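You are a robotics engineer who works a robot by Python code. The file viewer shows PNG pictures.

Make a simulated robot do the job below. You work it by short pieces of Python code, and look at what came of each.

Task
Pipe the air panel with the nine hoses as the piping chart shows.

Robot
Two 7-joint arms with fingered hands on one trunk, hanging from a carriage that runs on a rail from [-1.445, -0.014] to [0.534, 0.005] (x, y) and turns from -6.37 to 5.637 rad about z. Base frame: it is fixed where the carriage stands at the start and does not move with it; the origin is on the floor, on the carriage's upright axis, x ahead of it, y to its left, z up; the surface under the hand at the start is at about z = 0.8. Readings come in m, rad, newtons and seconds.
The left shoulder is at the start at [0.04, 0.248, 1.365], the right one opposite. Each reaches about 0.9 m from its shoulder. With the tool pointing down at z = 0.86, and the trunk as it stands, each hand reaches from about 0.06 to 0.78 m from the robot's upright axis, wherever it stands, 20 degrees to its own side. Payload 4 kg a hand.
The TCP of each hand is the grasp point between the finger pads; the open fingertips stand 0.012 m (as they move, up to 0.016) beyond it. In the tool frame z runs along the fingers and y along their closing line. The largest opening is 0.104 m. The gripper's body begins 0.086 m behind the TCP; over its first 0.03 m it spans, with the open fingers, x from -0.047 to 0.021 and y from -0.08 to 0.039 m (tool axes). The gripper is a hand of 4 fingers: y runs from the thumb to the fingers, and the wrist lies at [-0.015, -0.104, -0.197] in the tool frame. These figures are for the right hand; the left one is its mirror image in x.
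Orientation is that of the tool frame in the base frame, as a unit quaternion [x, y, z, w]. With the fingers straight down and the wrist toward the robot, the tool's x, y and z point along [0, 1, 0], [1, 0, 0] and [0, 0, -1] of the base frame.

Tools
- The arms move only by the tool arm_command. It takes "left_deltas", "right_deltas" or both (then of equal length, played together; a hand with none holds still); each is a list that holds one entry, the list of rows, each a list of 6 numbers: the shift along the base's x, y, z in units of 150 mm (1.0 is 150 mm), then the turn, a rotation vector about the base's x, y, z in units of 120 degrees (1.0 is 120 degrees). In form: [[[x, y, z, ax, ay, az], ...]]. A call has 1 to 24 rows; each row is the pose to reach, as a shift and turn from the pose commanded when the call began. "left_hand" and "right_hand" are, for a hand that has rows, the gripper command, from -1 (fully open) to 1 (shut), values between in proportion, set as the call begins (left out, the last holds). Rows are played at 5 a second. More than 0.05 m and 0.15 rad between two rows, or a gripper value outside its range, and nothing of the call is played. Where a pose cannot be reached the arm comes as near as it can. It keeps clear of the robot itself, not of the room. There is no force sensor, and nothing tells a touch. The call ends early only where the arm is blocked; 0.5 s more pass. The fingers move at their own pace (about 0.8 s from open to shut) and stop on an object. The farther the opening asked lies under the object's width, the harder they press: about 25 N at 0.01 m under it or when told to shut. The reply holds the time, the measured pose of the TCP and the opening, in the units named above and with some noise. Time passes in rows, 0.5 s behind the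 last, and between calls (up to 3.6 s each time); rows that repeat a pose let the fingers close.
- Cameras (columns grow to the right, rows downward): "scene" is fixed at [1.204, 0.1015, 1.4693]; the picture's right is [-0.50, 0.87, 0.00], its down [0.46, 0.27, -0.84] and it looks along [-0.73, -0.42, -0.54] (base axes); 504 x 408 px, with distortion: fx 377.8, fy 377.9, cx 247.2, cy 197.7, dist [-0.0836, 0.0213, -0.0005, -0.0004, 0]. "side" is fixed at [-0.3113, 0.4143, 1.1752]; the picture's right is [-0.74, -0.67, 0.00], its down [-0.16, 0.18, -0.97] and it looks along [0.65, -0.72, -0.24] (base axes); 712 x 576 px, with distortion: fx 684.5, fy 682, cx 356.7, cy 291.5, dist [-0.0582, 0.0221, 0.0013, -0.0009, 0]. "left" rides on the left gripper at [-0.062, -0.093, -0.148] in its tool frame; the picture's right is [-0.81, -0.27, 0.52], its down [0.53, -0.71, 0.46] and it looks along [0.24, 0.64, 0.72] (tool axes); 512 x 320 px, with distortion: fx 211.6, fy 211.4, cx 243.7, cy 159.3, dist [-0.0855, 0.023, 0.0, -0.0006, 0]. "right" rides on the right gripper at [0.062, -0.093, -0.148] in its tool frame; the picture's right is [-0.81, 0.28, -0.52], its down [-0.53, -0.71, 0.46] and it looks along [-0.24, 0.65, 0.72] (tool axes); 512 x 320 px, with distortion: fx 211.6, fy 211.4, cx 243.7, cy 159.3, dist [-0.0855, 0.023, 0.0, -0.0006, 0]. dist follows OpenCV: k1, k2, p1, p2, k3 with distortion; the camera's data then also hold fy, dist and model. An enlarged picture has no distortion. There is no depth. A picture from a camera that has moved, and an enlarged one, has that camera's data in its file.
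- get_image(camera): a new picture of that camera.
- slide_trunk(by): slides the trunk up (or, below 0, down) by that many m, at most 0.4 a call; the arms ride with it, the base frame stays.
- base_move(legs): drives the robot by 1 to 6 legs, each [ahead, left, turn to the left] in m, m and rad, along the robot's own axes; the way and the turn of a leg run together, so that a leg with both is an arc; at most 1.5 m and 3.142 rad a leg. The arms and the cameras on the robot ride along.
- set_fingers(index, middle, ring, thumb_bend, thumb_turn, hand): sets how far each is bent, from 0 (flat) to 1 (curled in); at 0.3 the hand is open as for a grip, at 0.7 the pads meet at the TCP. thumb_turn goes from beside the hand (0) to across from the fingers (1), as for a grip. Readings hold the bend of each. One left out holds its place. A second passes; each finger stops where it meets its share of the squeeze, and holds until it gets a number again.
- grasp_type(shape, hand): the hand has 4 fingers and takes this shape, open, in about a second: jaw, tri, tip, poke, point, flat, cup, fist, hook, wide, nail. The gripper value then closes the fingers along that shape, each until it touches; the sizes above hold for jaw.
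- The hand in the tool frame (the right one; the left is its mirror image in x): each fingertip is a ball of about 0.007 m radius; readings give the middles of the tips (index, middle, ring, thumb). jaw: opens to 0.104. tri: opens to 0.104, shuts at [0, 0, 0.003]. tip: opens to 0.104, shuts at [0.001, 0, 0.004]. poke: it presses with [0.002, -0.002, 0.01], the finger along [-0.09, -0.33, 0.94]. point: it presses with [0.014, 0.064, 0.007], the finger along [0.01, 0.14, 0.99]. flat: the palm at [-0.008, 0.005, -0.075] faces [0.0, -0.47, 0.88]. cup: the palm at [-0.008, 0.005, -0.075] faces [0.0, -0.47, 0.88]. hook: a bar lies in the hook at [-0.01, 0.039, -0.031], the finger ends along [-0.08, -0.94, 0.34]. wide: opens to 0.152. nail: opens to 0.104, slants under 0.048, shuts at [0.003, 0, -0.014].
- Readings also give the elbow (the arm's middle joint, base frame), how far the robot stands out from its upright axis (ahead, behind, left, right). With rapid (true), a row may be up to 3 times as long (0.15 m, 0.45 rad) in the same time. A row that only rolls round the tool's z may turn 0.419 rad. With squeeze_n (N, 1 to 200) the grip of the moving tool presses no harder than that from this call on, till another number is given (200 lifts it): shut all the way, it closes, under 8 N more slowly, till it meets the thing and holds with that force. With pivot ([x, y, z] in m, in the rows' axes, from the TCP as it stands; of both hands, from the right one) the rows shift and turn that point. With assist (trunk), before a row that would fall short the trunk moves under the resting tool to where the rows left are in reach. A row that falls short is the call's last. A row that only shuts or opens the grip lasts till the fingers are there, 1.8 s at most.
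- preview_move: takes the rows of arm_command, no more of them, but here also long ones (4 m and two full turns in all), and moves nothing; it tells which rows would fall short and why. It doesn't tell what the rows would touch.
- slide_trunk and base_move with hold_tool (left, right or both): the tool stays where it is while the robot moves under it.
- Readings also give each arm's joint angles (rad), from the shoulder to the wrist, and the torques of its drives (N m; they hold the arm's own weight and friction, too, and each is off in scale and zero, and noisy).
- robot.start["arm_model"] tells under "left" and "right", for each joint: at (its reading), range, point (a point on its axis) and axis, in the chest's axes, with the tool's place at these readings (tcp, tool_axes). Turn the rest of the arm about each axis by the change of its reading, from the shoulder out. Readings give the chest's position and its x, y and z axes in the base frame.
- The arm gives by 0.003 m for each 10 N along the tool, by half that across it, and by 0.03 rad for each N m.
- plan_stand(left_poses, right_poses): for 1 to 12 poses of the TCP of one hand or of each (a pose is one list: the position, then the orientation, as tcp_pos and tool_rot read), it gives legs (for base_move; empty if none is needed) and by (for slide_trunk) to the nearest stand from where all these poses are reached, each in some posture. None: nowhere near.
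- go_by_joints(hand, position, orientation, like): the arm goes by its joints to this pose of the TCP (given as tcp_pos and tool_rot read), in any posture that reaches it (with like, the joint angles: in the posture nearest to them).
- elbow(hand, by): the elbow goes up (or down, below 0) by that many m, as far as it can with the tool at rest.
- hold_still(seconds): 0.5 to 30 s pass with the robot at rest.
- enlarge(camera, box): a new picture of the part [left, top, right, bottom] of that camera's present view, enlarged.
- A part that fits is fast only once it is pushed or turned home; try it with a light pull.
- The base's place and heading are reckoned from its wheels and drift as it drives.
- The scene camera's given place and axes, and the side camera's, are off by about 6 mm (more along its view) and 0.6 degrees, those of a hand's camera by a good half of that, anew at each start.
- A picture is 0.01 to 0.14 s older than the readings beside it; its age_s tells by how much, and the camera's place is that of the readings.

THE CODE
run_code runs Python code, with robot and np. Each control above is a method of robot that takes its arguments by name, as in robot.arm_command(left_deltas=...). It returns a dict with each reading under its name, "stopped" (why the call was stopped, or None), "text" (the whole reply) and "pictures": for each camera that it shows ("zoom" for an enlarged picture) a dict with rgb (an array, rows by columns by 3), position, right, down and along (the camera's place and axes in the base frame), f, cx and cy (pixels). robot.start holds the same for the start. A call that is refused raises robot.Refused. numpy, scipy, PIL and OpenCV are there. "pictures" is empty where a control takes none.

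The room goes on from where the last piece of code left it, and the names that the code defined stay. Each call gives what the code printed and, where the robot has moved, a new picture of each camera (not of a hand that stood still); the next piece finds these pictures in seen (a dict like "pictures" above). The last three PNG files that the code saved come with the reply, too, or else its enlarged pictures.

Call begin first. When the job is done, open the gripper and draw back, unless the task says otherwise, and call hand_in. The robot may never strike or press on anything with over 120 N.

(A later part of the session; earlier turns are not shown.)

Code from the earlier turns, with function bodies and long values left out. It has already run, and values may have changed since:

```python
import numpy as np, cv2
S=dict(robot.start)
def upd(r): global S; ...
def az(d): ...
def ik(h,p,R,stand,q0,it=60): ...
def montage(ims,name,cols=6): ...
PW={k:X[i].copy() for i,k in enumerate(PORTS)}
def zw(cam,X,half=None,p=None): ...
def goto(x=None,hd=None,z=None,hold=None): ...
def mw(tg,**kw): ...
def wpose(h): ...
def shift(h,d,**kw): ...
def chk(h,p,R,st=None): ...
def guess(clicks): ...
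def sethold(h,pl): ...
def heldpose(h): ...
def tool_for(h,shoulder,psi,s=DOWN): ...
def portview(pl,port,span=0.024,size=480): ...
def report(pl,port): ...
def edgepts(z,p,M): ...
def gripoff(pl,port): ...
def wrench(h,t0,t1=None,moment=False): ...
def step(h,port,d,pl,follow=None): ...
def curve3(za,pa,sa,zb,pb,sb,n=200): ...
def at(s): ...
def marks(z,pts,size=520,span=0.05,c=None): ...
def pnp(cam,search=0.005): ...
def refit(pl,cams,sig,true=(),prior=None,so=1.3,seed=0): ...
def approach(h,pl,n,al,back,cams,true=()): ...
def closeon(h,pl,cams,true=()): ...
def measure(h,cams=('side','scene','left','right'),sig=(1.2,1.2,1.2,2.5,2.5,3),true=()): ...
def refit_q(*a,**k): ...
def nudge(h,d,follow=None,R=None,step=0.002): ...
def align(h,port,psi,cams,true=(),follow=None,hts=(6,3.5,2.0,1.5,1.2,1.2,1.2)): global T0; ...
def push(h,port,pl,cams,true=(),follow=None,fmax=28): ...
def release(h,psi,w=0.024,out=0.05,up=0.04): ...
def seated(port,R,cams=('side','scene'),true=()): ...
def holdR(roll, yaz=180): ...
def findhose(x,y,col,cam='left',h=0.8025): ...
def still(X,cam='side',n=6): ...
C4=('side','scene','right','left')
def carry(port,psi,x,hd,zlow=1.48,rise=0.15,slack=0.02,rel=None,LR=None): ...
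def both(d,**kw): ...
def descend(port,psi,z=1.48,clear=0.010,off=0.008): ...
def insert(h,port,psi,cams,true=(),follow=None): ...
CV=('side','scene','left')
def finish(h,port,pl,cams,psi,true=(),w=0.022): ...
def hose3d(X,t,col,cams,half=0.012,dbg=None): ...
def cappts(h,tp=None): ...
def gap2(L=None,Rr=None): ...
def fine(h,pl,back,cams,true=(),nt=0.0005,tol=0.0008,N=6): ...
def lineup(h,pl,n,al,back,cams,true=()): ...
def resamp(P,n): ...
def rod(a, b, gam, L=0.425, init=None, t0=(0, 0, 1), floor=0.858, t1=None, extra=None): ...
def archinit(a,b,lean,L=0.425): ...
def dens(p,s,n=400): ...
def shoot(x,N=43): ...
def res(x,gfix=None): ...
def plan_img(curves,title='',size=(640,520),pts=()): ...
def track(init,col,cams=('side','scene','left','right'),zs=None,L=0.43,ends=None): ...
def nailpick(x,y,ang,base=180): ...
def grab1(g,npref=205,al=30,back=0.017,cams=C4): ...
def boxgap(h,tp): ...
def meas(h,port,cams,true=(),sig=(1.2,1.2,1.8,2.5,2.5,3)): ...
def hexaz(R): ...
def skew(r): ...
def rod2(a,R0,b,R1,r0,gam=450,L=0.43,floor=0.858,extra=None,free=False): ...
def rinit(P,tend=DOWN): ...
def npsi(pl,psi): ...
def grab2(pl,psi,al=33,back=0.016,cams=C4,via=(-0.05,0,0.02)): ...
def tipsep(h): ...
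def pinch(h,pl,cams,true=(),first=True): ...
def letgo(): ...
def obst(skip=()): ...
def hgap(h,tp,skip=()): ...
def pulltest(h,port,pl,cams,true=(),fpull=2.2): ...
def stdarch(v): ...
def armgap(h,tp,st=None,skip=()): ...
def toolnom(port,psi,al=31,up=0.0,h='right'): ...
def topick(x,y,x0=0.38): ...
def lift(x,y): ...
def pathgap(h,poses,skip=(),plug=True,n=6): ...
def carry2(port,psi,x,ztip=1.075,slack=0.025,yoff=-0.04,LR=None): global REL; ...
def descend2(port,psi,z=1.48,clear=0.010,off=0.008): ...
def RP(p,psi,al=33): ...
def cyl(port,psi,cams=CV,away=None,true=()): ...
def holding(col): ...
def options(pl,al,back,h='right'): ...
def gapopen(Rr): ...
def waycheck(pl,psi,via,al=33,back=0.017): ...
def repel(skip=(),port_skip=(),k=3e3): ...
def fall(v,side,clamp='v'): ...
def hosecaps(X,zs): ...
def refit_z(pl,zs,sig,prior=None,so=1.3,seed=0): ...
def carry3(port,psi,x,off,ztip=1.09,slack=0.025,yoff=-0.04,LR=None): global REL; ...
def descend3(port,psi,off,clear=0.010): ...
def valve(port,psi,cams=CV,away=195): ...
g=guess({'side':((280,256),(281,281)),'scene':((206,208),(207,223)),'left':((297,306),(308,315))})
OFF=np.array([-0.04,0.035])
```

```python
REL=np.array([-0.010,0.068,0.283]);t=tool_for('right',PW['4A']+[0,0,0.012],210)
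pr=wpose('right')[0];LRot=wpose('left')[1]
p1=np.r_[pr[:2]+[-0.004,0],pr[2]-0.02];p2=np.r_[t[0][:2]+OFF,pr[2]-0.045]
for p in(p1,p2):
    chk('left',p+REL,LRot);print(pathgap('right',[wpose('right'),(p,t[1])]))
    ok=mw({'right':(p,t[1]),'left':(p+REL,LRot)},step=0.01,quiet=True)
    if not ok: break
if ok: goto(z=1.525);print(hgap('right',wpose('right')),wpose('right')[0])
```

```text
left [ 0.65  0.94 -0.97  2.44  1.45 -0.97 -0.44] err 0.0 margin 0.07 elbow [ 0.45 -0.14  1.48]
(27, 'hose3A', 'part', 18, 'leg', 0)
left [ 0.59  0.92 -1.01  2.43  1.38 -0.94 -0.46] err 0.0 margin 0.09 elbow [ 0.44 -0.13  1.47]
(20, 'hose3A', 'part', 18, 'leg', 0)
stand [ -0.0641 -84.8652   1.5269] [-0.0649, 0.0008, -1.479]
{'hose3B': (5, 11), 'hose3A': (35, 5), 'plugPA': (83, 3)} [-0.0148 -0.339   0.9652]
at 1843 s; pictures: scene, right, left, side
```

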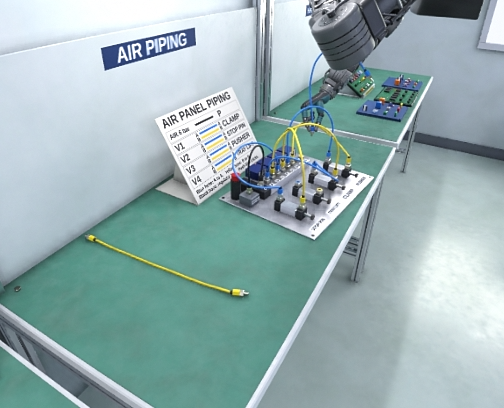

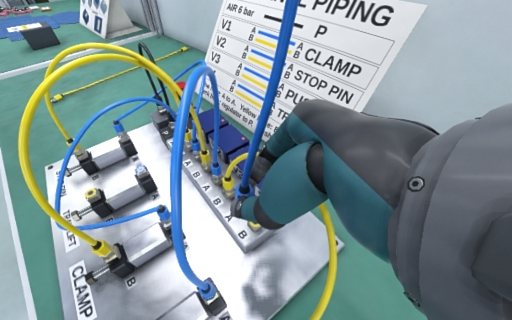

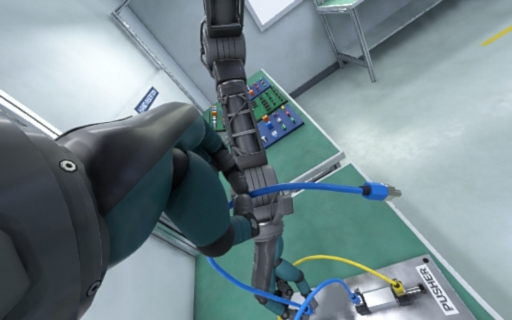

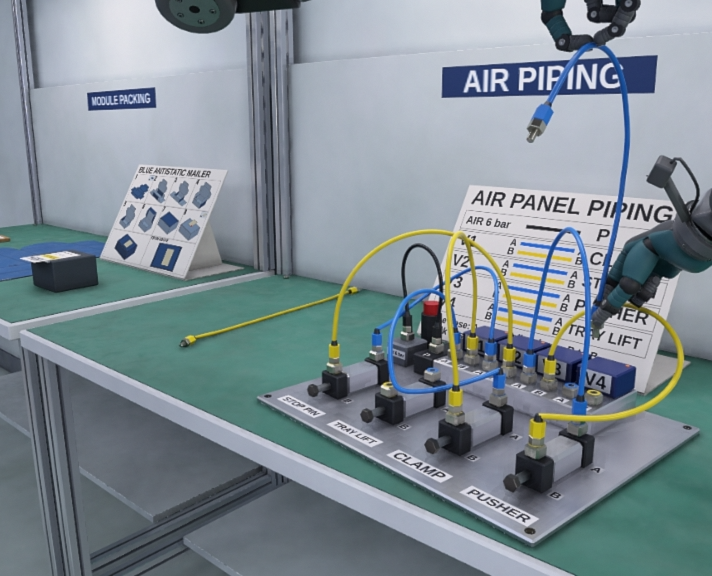

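```python
goto(z=1.49)
a=zw('side',np.array([0.0,-0.36,0.93]),half=110)['rgb']
t=tool_for('right',PW['4A']+[0,0,0.022],210);o=np.r_[OFF,0]
for d,stp in[(o*0.9+[0,0,0.03],0.008),(o*0.3+[0,0,0.015],0.006),(o*0,0.005)]:
    if not mw({'right':(t[0]+d,t[1]),'left':(t[0]+d+REL,LRot)},step=stp,quiet=stp>0.005,hold=1): break
pl=measure('right',sig=(2,2,2,3,3,4));report(pl,'4A')
b=zw('side',np.array([0.0,-0.36,0.93]),half=110)['rgb']
montage([cv2.resize(i,(520,420)) for i in (a,b)],'b.png',2);montage(portview(pl,'4A',size=420),'a.png',4)
```

```text
stand [ -0.065  -84.8652   1.4901] [-0.0649, 0.0008, -1.479]
right at [ 0.0261 -0.3723  0.8947] err mm [-0.6  0.3  0.5] deg [ 0.11 -0.05 -0.02] open 0.0061
left at [ 0.017  -0.3039  1.1779] err mm [0.3 0.7 0.7] deg [-0.1   0.08 -0.15] open 0.0001
plug [ 0.0272 -0.3717  0.8766] axis [ 0.0131  0.0196 -0.9997] [('side', 18.8, [0.0, 0.0]), ('scene', 14.3, [-0.0, -0.0]), ('right', 4.7, [-0.3, -0.7])]
== tip-port mm x -0.78 y 1.53 z 11.12 | tilt x 0.8 y 1.1 deg | shoulder gap 23.11
at 1851 s; pictures: scene, right, left, side, b.png, a.png
```

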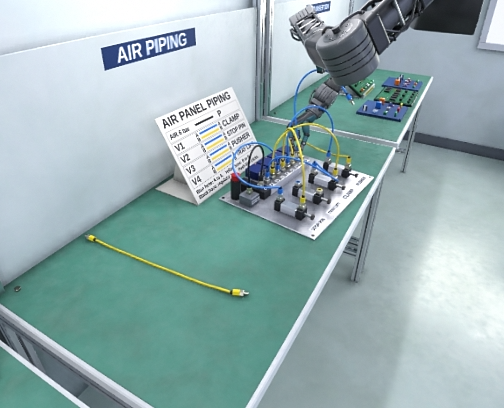

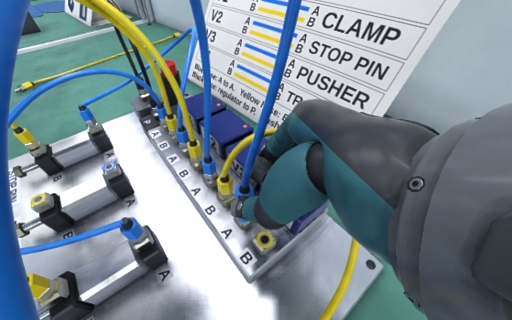

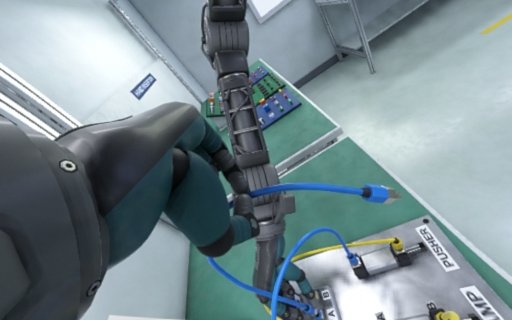

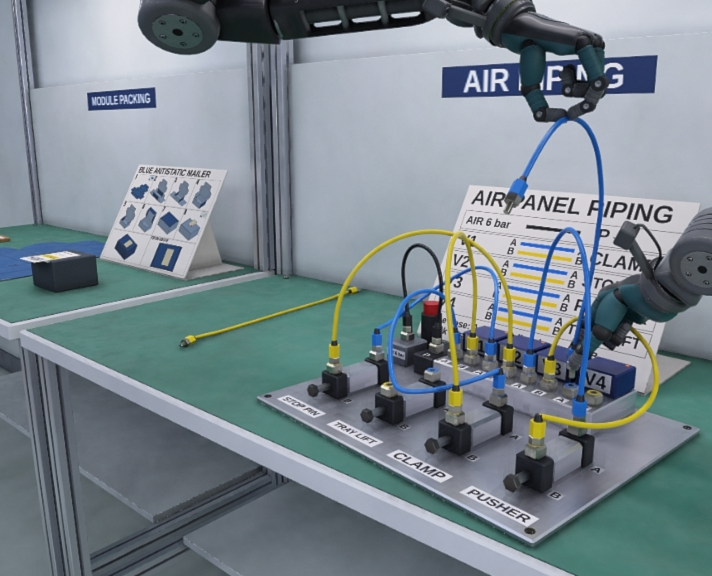

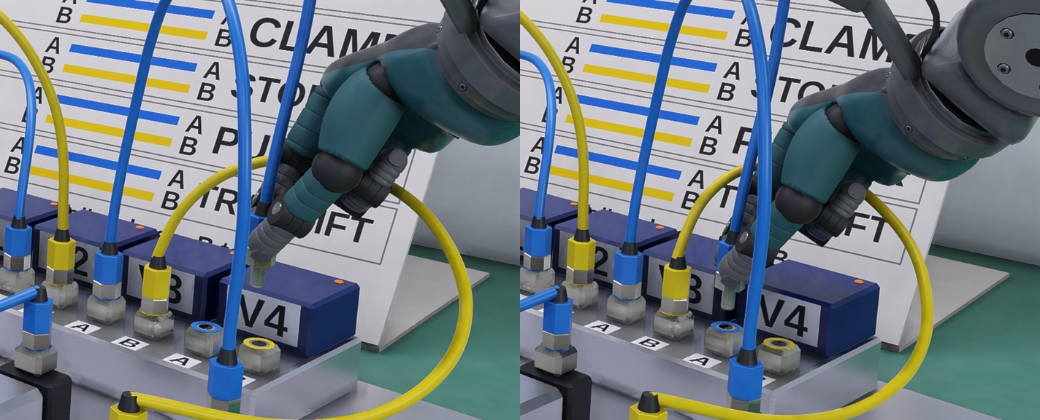

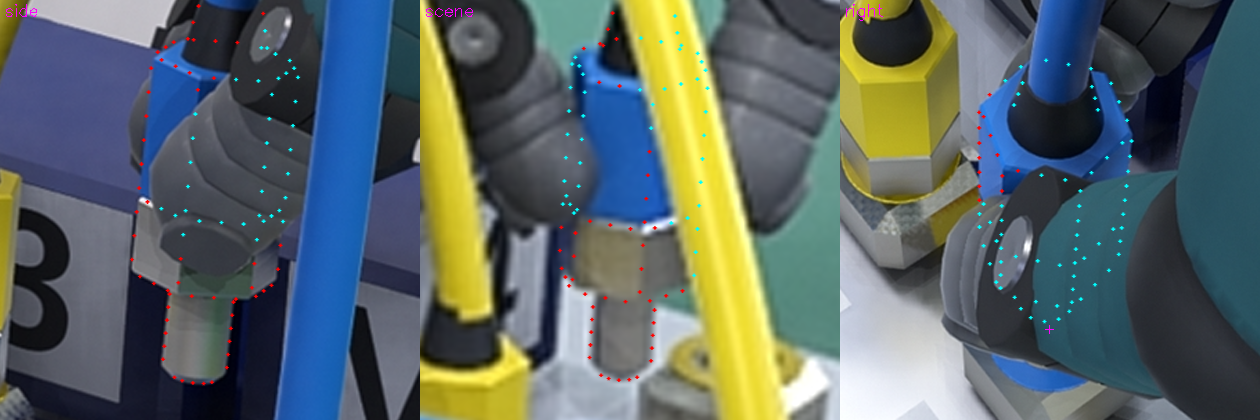

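```python
def valve2(port,psi,outs,cams=CV):
    pl,st,ims=insert('right',port,psi,cams,(),'left');print(st)
    if st=='held':
        pl=finish('right',port,pl,cams,psi)
        for d in outs: shift('right',d,step=0.008,quiet=True)
        q=seated(port,pl[1],('side','scene','right'));ims+=[cv2.resize(i,(400,400)) for i in q[2][:3]]
    montage(ims,'a.png',4);return pl,st
pl,st=valve2('4A',210,[az(195)*0.02+[0,0,0.02],az(150)*0.025+[0,0,0.03]])
```

```text
tip  0.54 -0.02   6.48 tilt  0.6  0.1  [('side', 18.5, [-0.0, 0.1]), ('scene', 20.1, [-0.0, -0.1])]
   tip -0.38 -0.66   3.39 tilt -0.1 -0.4  [('side', 16.6, [-0.0, 0.1]), ('scene', 17.3, [-0.0, -0.0])]
   tip -0.17  0.80   2.34 tilt  0.1  0.1  [('side', 17.6, [-0.0, 0.1]), ('scene', 13.8, [-0.0, -0.1])]
   tip  0.54 -0.17   1.30 tilt  0.1 -0.5  [('side', 16.6, [-0.0, 0.0]), ('scene', 12.5, [-0.0, -0.0])]
   tip  0.69 -0.23   1.28 tilt  0.5 -0.8  [('side', 17.2, [-0.0, 0.0]), ('scene', 14.0, [-0.0, -0.0])]
   tip -1.00  1.05   1.18 tilt -0.5  1.4  [('side', 18.2, [-0.0, 0.1]), ('scene', 12.5, [-0.0, -0.1])]
   tip -0.40 -0.54   1.42 tilt  0.3 -0.9  [('side', 17.1, [-0.0, 0.1]), ('scene', 14.4, [-0.0, -0.1])]
cmd [ 0.3  0.4 -3.4] moved [ 0.5 -0.2 -3.2] F [0.4 0.2 0.8]   tip  0.16 -0.42  -1.86 tilt  0.2 -1.0  [('side', 15.1, [-0.0, 0.0]), ('scene', 12.6, [-0.0, -0.0])]
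cmd [-0.1  0.3 -2.5] moved [-0.2  0.2 -0.8] F [0.3 0.  2.7]   tip -0.08  0.03  -3.13 tilt -0.2  1.1  [('side', 14.4, [-0.0, 0.0]), ('scene', 13.5, [-0.0, -0.1])]
cmd [ 0.   0.4 -3. ] moved [ 1.  -0.3 -2.6] F [ 0.6 -0.8  4.4]   tip  0.07 -0.00  -5.69 tilt -0.7  0.1  [('side', 11.7, [-0.0, 0.1]), ('scene', 14.6, [-0.0, -0.1])]
cmd [-0.3  0.  -3. ] moved [-0.6  0.6 -0.8] F [-0.1 -0.7  7.2]   tip  0.04 -0.27  -6.54 tilt -1.9 -1.0  [('side', 11.4, [-0.1, 0.1]), ('scene', 14.6, [-0.1, -0.1])]
cmd [-0.8 -0.2 -3. ] moved [ 1.2 -1.4 -2.8] F [-2.4  1.2 11.8]   tip  0.02 -0.18  -7.88 tilt -2.3  0.3  [('side', 10.7, [-0.0, -0.0]), ('scene', 12.9, [-0.0, 0.0])]
cmd [-0.9  0.3 -3. ] moved [-0.3 -0.8 -0.3] F [-3.7  1.6 16.9]   tip -0.20  0.13  -8.31 tilt -3.2  1.9  [('side', 11.4, [0.0, -0.1]), ('scene', 13.1, [0.0, 0.1])]
cmd [-1.   0.6 -3. ] moved [-0.8  1.7 -4. ] F [-2.4  0.  14.3]   tip -0.25  0.19 -12.36 tilt -1.5  1.8  [('side', 11.0, [0.0, -0.0]), ('scene', 10.0, [-0.0, 0.0])]
home
seat F [ 1.1 -2.  13.5]   tip -0.23  0.02 -12.68 tilt -1.7  0.9  [('side', 10.4, [0.0, -0.1]), ('scene', 10.8, [-0.0, 0.0])]
up 6.0 F [ 1.3 -2.1  6.6]; up 3.9 F [ 2.1 -2.1 -0.2]; up 1.2 F [ 2.5 -2.  -2.8]; up 1.1 F [ 3.  -1.7 -4.3]; 
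   tip  0.05 -0.24 -11.60 tilt  1.9 -0.8  [('side', 11.4, [0.0, 0.0]), ('scene', 9.7, [0.0, -0.0])]
   tip -0.07 -0.11 -12.55 tilt  0.1  0.6  [('side', 12.4, [0.0, -0.0]), ('scene', 11.0, [-0.0, 0.0])]
reseat F [-2.   0.9  5. ] HELD
held
final F [-1.9  1.2 11.5]   tip -0.13 -0.00 -13.04 tilt -1.3  1.6  [('side', 11.6, [0.0, -0.1]), ('scene', 10.5, [-0.0, 0.1])]
right open 0.0239 [[-0.0006, 0.0177, 0.0044], [0.0006, -0.0187, 0.0029]] dev [-1.4 -0.2 -1. ]
4A gap -0.06 plug [ 0.0284 -0.3734  0.8534] axis [ 0.0118  0.0039 -0.9999] [('side', 25.4, [0.0, -0.0]), ('scene', 22.7, [0.0, -0.0]), ('right', 20.0, [-0.9, 0.0])]
at 1879 s; pictures: scene, right, left, side, a.png
```

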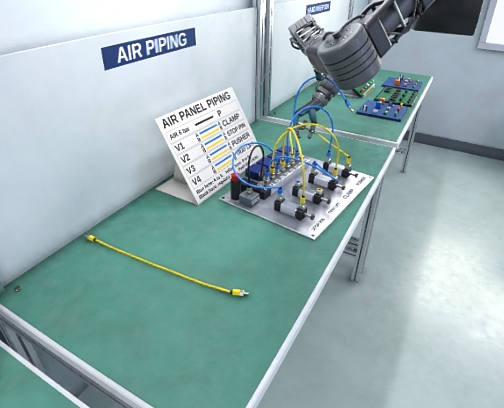

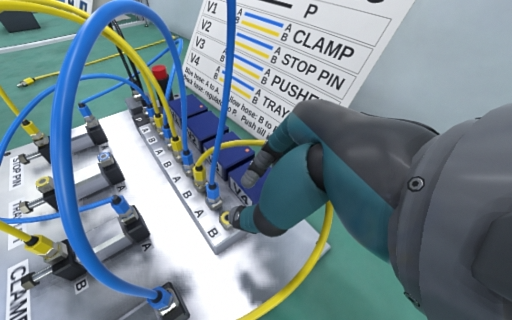

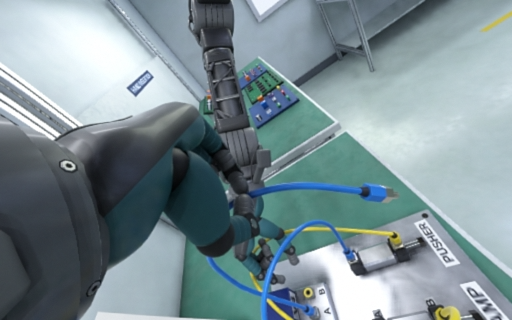

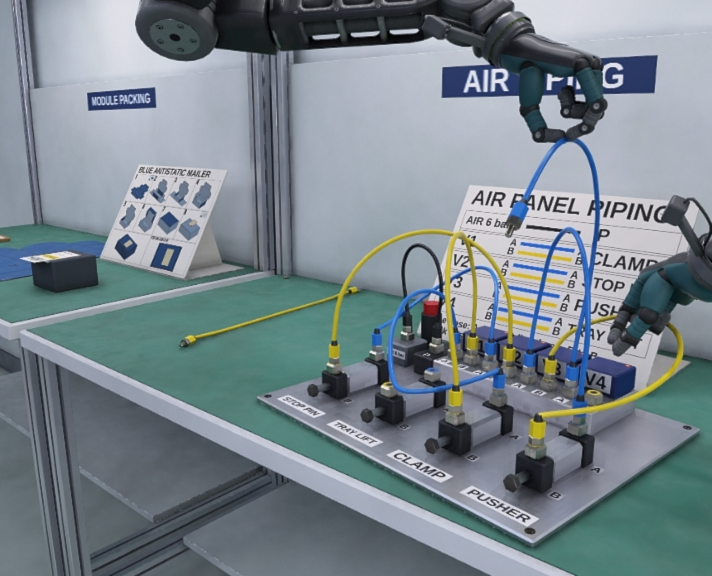

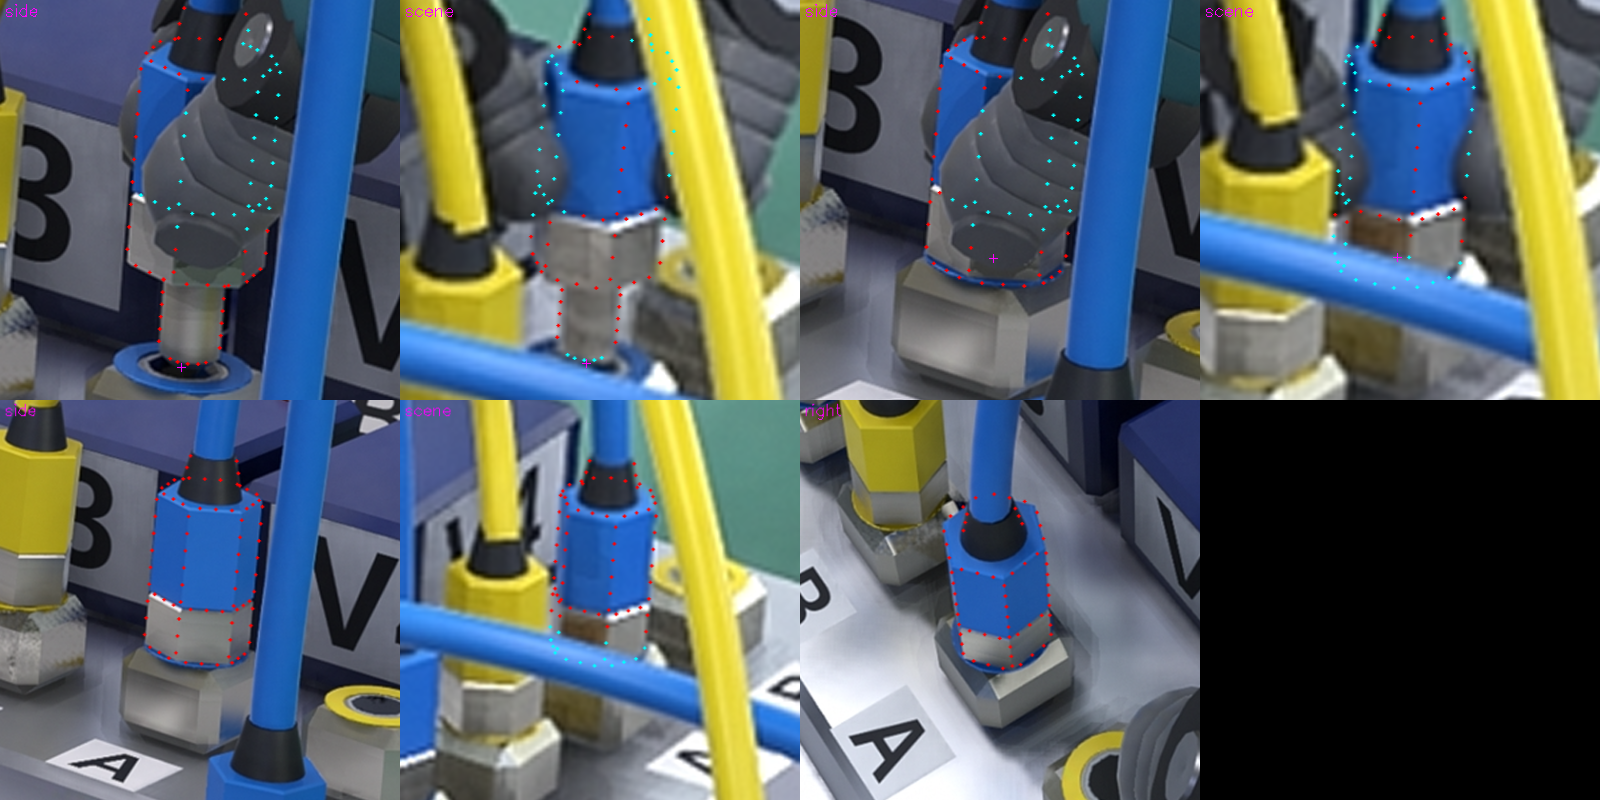

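```python
shift('right',[-0.012,0.0,0.04],step=0.008,quiet=True)
c=wpose('right')[0]+[-0.02,-0.02,0.0]
montage([cv2.resize(zw(k,c,half=h)['rgb'],(600,480)) for k,h in(('side',80),('left',120))],'a.png',2);print(hgap('right',wpose('right')))
```

```text
{'hose3B': (-5, 0), 'hose3A': (71, 5), 'plug4A': (85, 0)}
at 1881 s; pictures: scene, right, side, a.png
```

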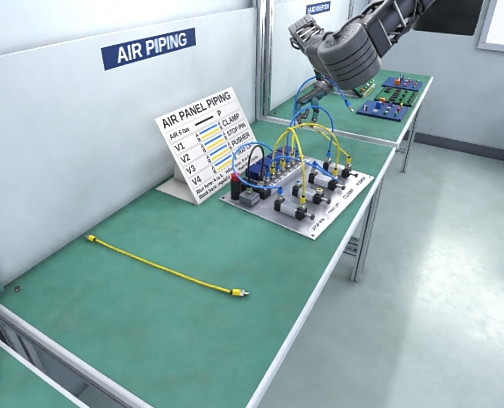

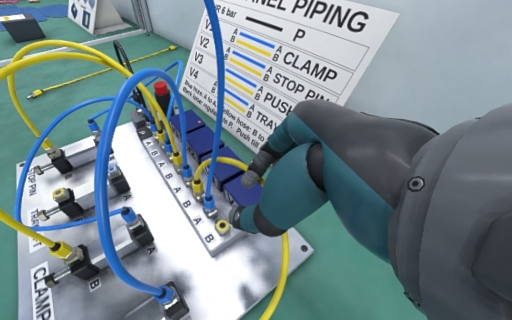

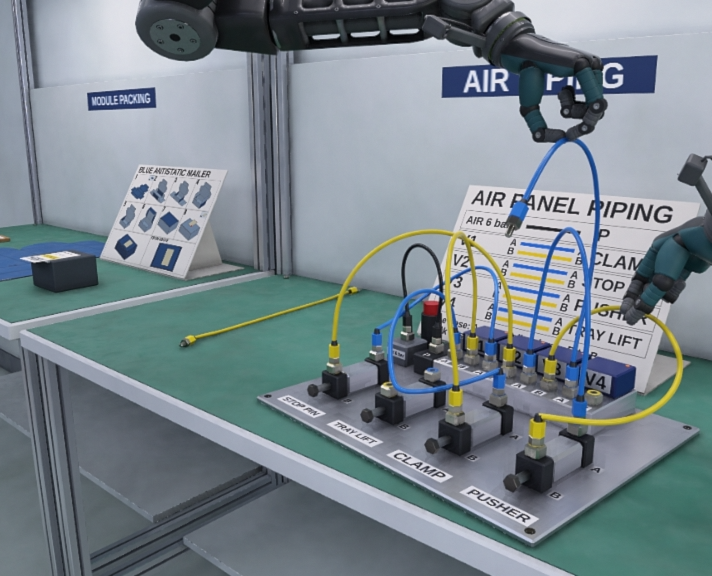

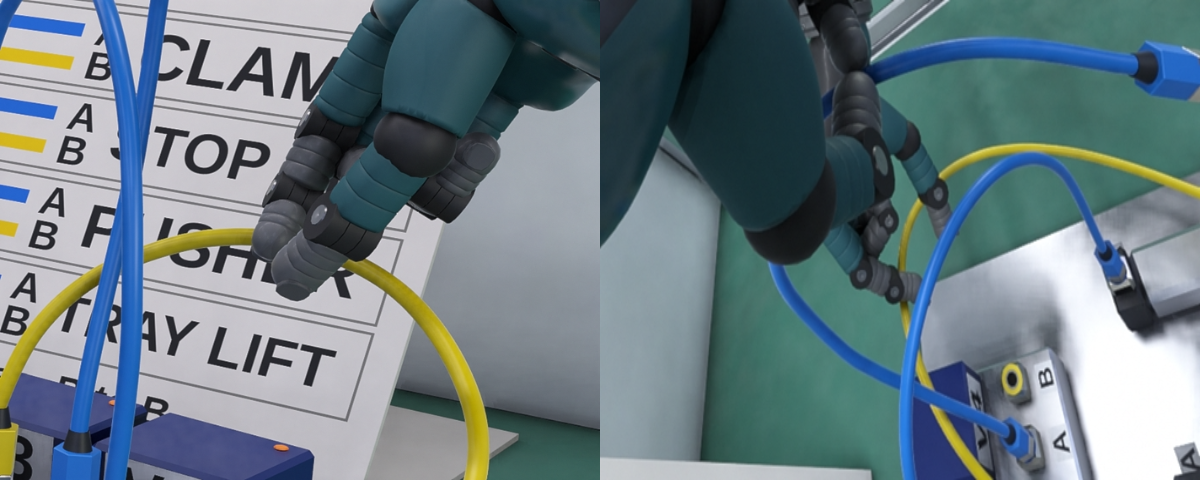

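```python
shift('right',[-0.02,0.0,0.06],step=0.012,quiet=True)
for psi in(125,135):
    for xs in(0.0,0.06,0.12,0.18,0.24,0.3):
        print(psi,xs,armgap('right',toolnom('TA',psi),(xs,-85,1.48)))
for xs in(0.0,0.1,0.2):
    for yaw in(150,165,180):
        q,e,m,P=ik('left',np.array([0.08,-0.335,1.15]),holdR(20,yaw),(xs,-85,1.58),S['left_joint angles']);print(xs,yaw,round(e,4),round(m,2),np.round(q,1))
print(wpose('left'),wpose('right')[0])
```

```text
125 0.0 ('err 0.000 margin 0.02 forearm 61 hose1B', [-0.0, -0.4, -1.1, 0.9, -1.0, -1.4, 2.7])
125 0.06 ('err 0.000 margin 0.19 forearm 65 hose1B', [-0.2, -0.2, -1.0, 1.2, -1.1, -1.3, 2.6])
125 0.12 ('err 0.000 margin 0.32 forearm 68 hose1B', [-0.3, -0.1, -0.9, 1.4, -1.1, -1.3, 2.5])
125 0.18 ('err 0.000 margin 0.43 forearm 71 hose1B', [-0.4, 0.0, -0.8, 1.5, -1.1, -1.2, 2.4])
125 0.24 ('err 0.000 margin 0.52 forearm 72 hose1B', [-0.5, 0.1, -0.7, 1.7, -1.1, -1.1, 2.4])
125 0.3 ('err 0.000 margin 0.58 forearm 72 hose1B', [-0.6, 0.2, -0.6, 1.8, -1.1, -1.0, 2.3])
135 0.0 ('err 0.000 margin 0.12 forearm 51 hose1B', [-0.0, -0.3, -1.1, 1.0, -1.0, -1.3, 2.5])
135 0.06 ('err 0.000 margin 0.28 forearm 53 hose1B', [-0.2, -0.1, -1.0, 1.3, -1.1, -1.2, 2.4])
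135 0.12 ('err 0.000 margin 0.40 forearm 54 hose1B', [-0.3, -0.0, -0.9, 1.5, -1.1, -1.1, 2.3])
135 0.18 ('err 0.000 margin 0.51 forearm 54 hose1B', [-0.4, 0.1, -0.8, 1.6, -1.1, -1.0, 2.3])
135 0.24 ('err 0.000 margin 0.60 forearm 54 hose1B', [-0.5, 0.2, -0.7, 1.7, -1.1, -0.9, 2.3])
135 0.3 ('err 0.000 margin 0.56 forearm 54 hose1B', [-0.6, 0.3, -0.5, 1.8, -1.0, -0.8, 2.2])
0.0 150 0.0 0.68 [ 0.6  0.6 -1.   1.7  1.8 -1.3 -1.5]
0.0 165 0.0 0.71 [ 0.4  0.7 -0.9  1.8  1.7 -1.2 -1.4]
0.0 180 0.0 0.58 [ 0.2  0.8 -0.8  1.9  1.6 -0.9 -1.2]
0.1 150 0.0 0.76 [ 0.6  0.4 -1.1  1.6  1.7 -1.3 -1.4]
0.1 165 0.0 0.77 [ 0.5  0.5 -1.   1.7  1.5 -1.1 -1.2]
0.1 180 0.0 0.63 [ 0.4  0.6 -1.   1.9  1.4 -0.9 -0.9]
0.2 150 0.0 0.58 [ 0.7  0.2 -1.2  1.4  1.6 -1.2 -1.3]
0.2 165 0.0 0.67 [ 0.6  0.3 -1.2  1.6  1.4 -1.  -1.1]
0.2 180 0.0 0.74 [ 0.5  0.3 -1.2  1.7  1.2 -0.8 -0.8]
(array([ 0.0155, -0.3049,  1.1546]), Rotation.from_matrix(array([[-0.0006, -0.9658, -0.2594],
                            [-1.    , -0.0005,  0.0042],
                            [-0.0042,  0.2594, -0.9658]]))) [-0.0589 -0.3696  1.0263]
at 1883 s; pictures: scene, right, side
```

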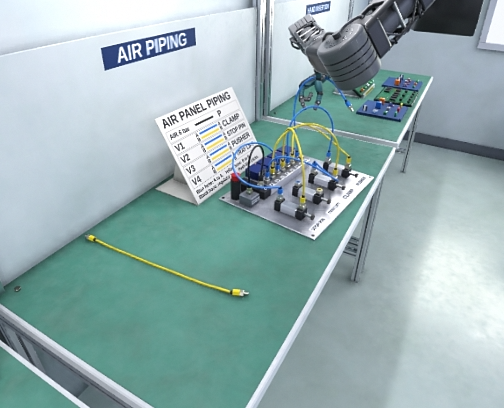

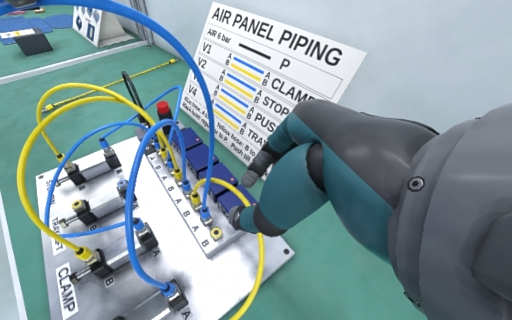

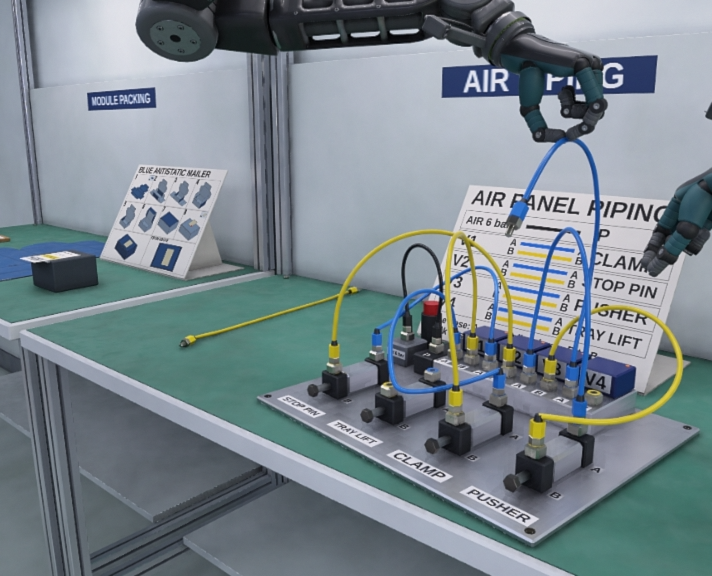

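```python
goto(z=1.60,hold='left')
mw({'left':(np.array([0.045,-0.322,1.157]),holdR(20,163))},step=0.008,rstep=0.04,hold=1)
goto(0.05,hold='both')
W=[wpose('right'),RP((-0.10,-0.29,1.14),190),RP((-0.05,-0.20,1.13),175)]
print(pathgap('right',W,plug=False),[round(gap2(None,w),3) for w in W])
for w in W[1:]:
    chk('right',*w)
    if not mw({'right':w},step=0.025,rstep=0.1,quiet=True): break
upd(robot.hold_still(seconds=5))
```

```text
stand [ -0.0646 -84.8652   1.5976] [-0.0649, 0.0008, -1.479]
left at [ 0.0459 -0.322   1.1565] err mm [ 0.2  0.3 -0.1] deg [-0.17 -0.05  0.18] open 0.0001
stand [  0.0501 -84.8709   1.5998] [0.0512, -0.0026, -1.475]
(105, 'hose3A', 'part', 0, 'leg', 1) [np.float64(0.083), np.float64(0.114), np.float64(0.117)]
right [-0.32  1.3  -0.76  2.28 -0.28 -0.37  1.85] err 0.0 margin 0.23 elbow [-0.5  -0.08  1.49]
right [-0.42  1.1  -1.04  2.36 -0.82 -0.82  2.19] err 0.0 margin 0.15 elbow [-0.47 -0.03  1.44]
at 1899 s; pictures: scene, right, left, side
```

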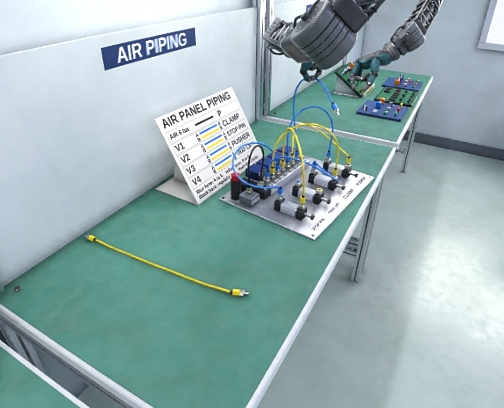

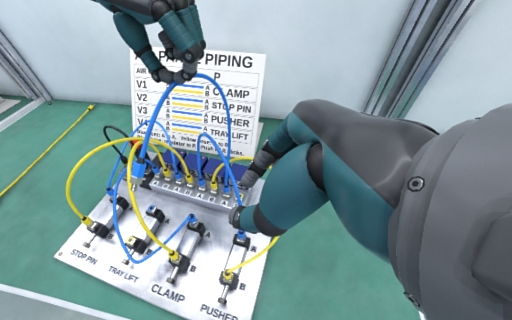

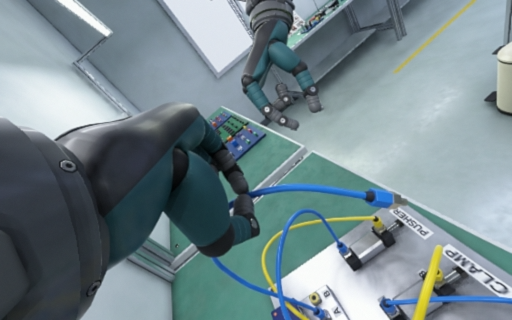

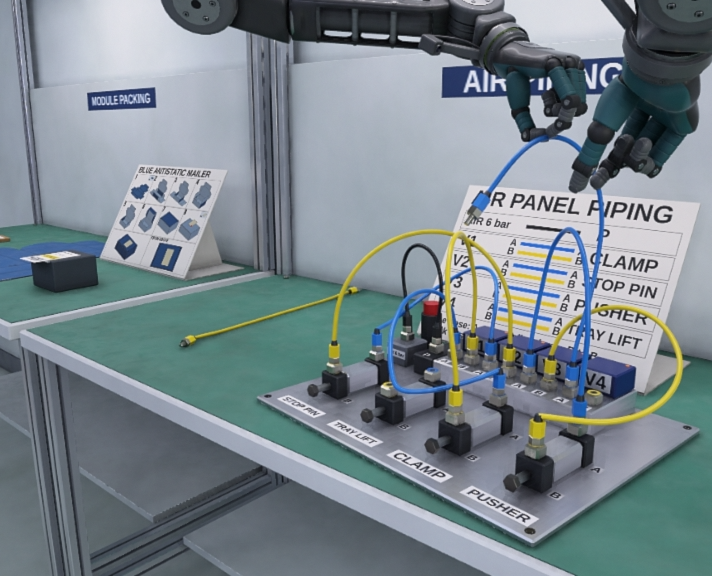

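```python
g=guess({'side':((488,190),(467,224)),'scene':((333,103),(340,115)),'left':((361,194),(407,202)),'right':((141,157),(134,191))})
still(g[0]);pl=refit(g,C4,(3,3,3,5,5,25));montage(list(pl[2]),'a.png',4)
options(pl,33,0.017)
```

```text
guess [ 0.0929 -0.2156  1.0708] [ 0.2033  0.6282 -0.7511] 0.04560906713555467 [0.0018 0.0029 0.0028 0.0007 0.0007 0.0021 0.0018 0.001 ]
motion px 3536
motion px 3863
motion px 4188
motion px 3668
motion px 1188
motion px 2283
plug [ 0.0921 -0.2253  1.0788] axis [ 0.2313  0.6153 -0.7536] [('side', 37.4, [-0.0, -0.0]), ('scene', 40.5, [-0.0, 0.0]), ('right', 30.9, [-0.1, 0.1]), ('left', 33.8, [-1.4, -1.2])]
psi 240 gap 0.020 ('err 0.000 margin 0.70 forearm 92 hose3A', [0.8, 0.6, -1.9, 1.4, -0.3, 0.7, 2.3]) {'hose3A': (17, 13), 'hose1B': (51, 8), 'hose2B': (103, 13)} {'hose3A': (-8, 13), 'hose1B': (46, 0), 'hose2B': (94, 8)}
psi 180 gap 0.028 ('err 0.000 margin 0.49 forearm 171 hose3A', [-0.0, 0.7, -1.0, 2.0, 0.6, -0.8, 1.5]) {'hose3A': (37, 13), 'hose1B': (53, 0), 'hose2B': (129, 1)} {'hose3A': (32, 8), 'hose1B': (75, 0), 'hose3B': (149, 13)}
psi 120 gap 0.022 ('err 0.000 margin 0.31 forearm 236 hose3A', [-0.4, -0.0, -0.7, 2.0, -0.4, -1.7, 1.9]) {'hose1B': (64, 3), 'hose3A': (77, 2), 'hose2B': (142, 3)} {'hose1B': (93, 0), 'hose3A': (97, 2), 'hose2B': (177, 3)}
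at 1936 s; pictures: scene, side, a.png
```

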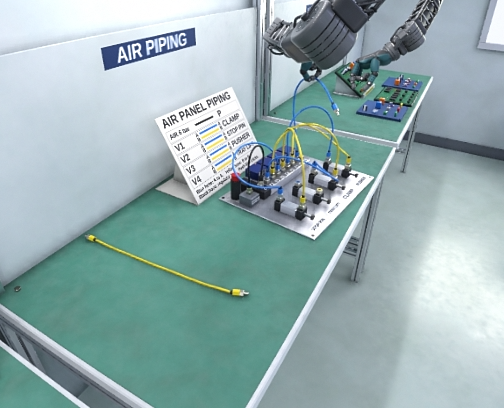

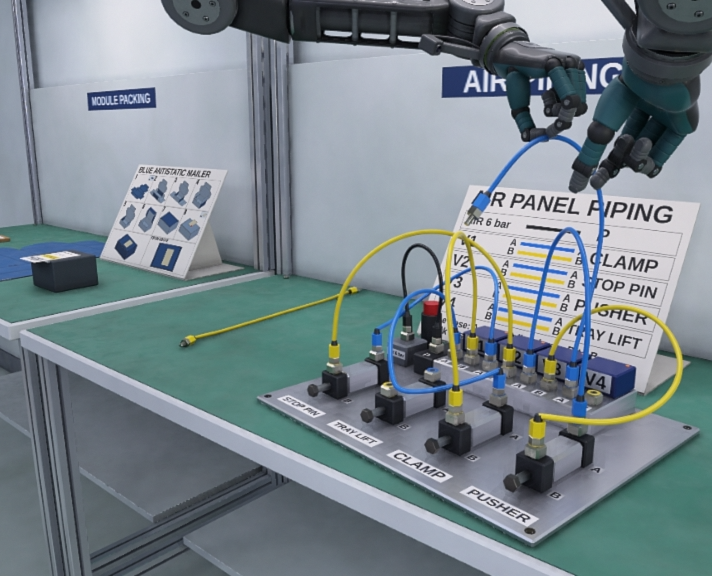

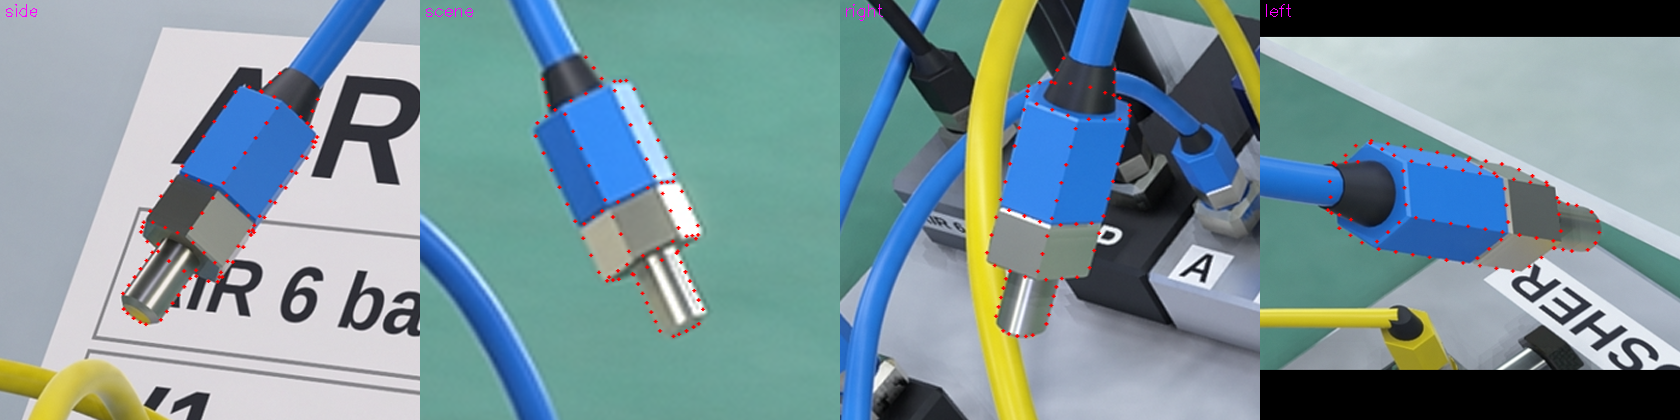

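```python
via=(-0.04,0.02,0.01)
if waycheck(pl,180,via):
    pl,ok=grab2(pl,180,33,0.017,via=via)
```

```text
hands 0.028 open 0.015 hoses (32, 'hose3A', 'part', 8, 'leg', 1) ('err 0.000 margin 0.40 forearm 213 hose3A', [-0.0, 1.0, -1.0, 2.1, 0.7, -0.6, 1.5])
gap 0.027633399021470974 0.05316350546606939
right at [ 0.0517 -0.2333  1.0841] err mm [-0.7  1.4 -0.8] deg [ 0.08 -0.12  0.19] open 0.0256
plug [ 0.0918 -0.2252  1.0789] axis [ 0.2263  0.6182 -0.7527] [('side', 39.7, [-0.1, 0.1]), ('scene', 36.7, [-0.0, -0.0]), ('right', 22.6, [-0.7, 0.2]), ('left', 32.7, [-1.4, -1.1])]
plug [ 0.0919 -0.225   1.0787] axis [ 0.2339  0.614  -0.7539] [('side', 29.4, [-0.1, -0.0]), ('scene', 37.1, [-0.0, 0.0]), ('right', 16.8, [1.5, 1.1]), ('left', 34.0, [-1.4, -1.1])]
plug [ 0.0922 -0.2252  1.0788] axis [ 0.2411  0.6187 -0.7477] [('side', 29.4, [-0.1, -0.0]), ('scene', 38.5, [-0.1, -0.0]), ('right', 11.7, [-0.1, 0.2]), ('left', 33.5, [-1.3, -1.2])]
pinch centre rel. shoulder: back 16.7 n 2.2 y 0.5 | alpha 32.8 skew -0.3 roll 0.7
cmd [ 0.9 -0.1  0.2] moved [0.8 0.  0. ]
pinch centre rel. shoulder: back 16.1 n 2.7 y 0.5 | alpha 33.3 skew -0.1 roll 0.5
cmd [ 1.2 -0.1  0.3] moved [0.7 1.6 0.5]
pinch centre rel. shoulder: back 15.9 n 1.2 y -0.6 | alpha 33.3 skew 0.2 roll 0.4
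right open 0.0109 [[0.0013, 0.0115, 0.0043], [-0.0002, -0.013, 0.0033]] dev [0. 0. 0.]
right open 0.0114 [[0.0013, 0.0115, 0.0043], [0.0, -0.0128, 0.002]] dev [0.1 0.  0. ]
right open 0.0093 [[0.0015, 0.0101, 0.0046], [-0.0002, -0.0123, 0.0026]] dev [0. 0. 0.]
plug [ 0.0914 -0.2259  1.0783] axis [ 0.2296  0.6229 -0.7479] [('side', 25.5, [-0.1, 0.1]), ('scene', 25.5, [-0.0, 0.0]), ('right', 4.5, [-1.0, -1.2]), ('left', 16.2, [-1.1, -1.0])]
pinch centre rel. shoulder: back 14.8 n 1.1 y -3.3 | alpha 33.4 skew -0.6 roll 0.4
OK
at 1946 s; pictures: scene, right, side, a.png
```

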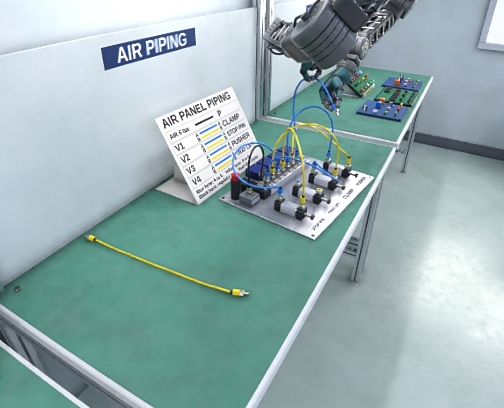

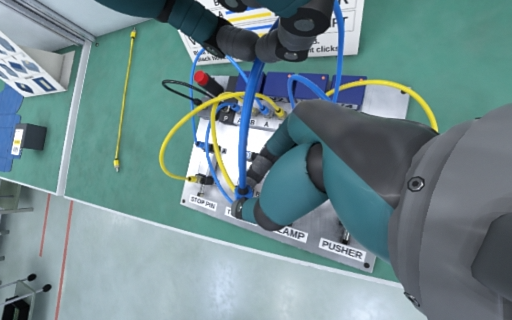

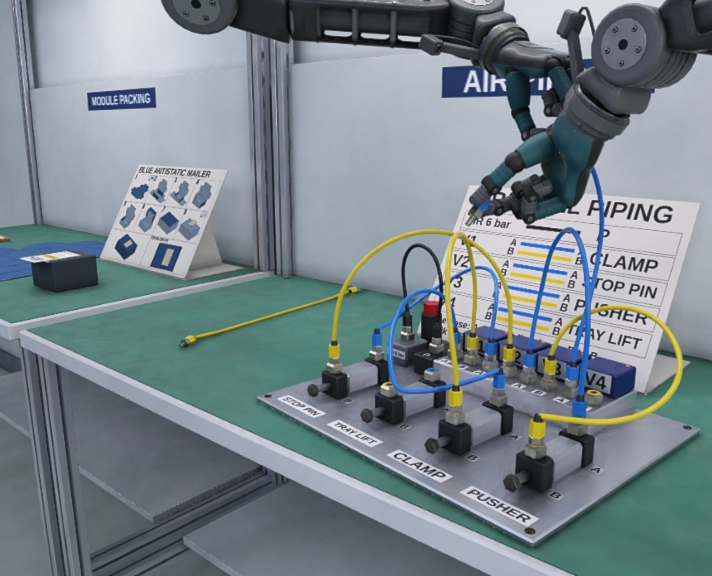

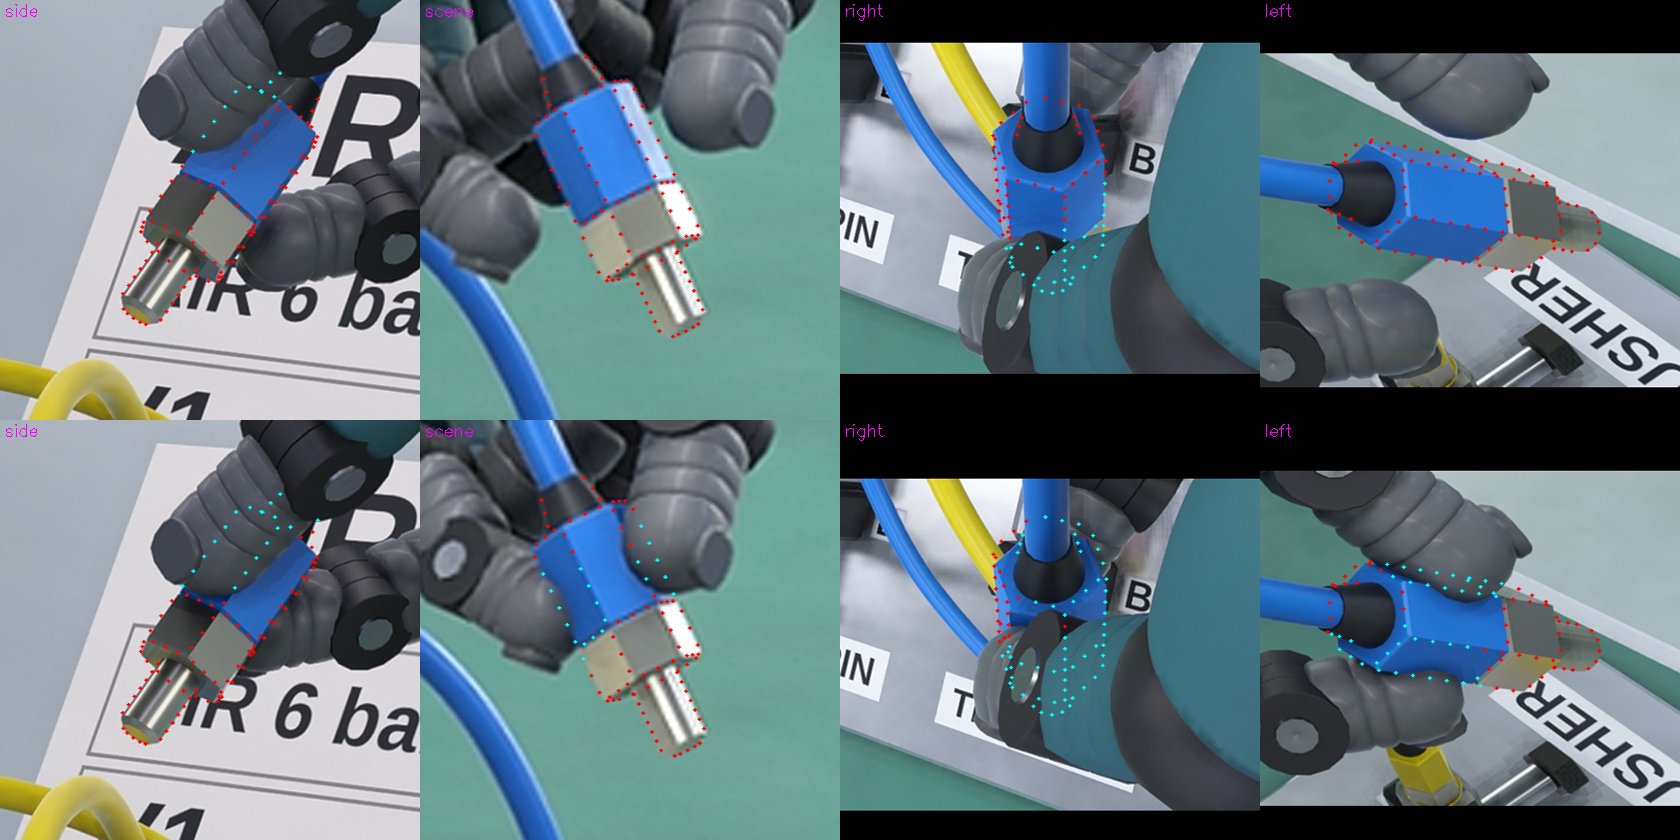

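```python
ims=letgo();montage(ims,'a.png',4);print(gap2())
```

```text
left open 0.05 [[-0.0012, 0.0322, -0.0116], [0.0005, -0.0314, -0.0131]] dev [0.1 0.  0. ]
0.014677769460219432
at 1950 s; pictures: scene, left, side, a.png
```

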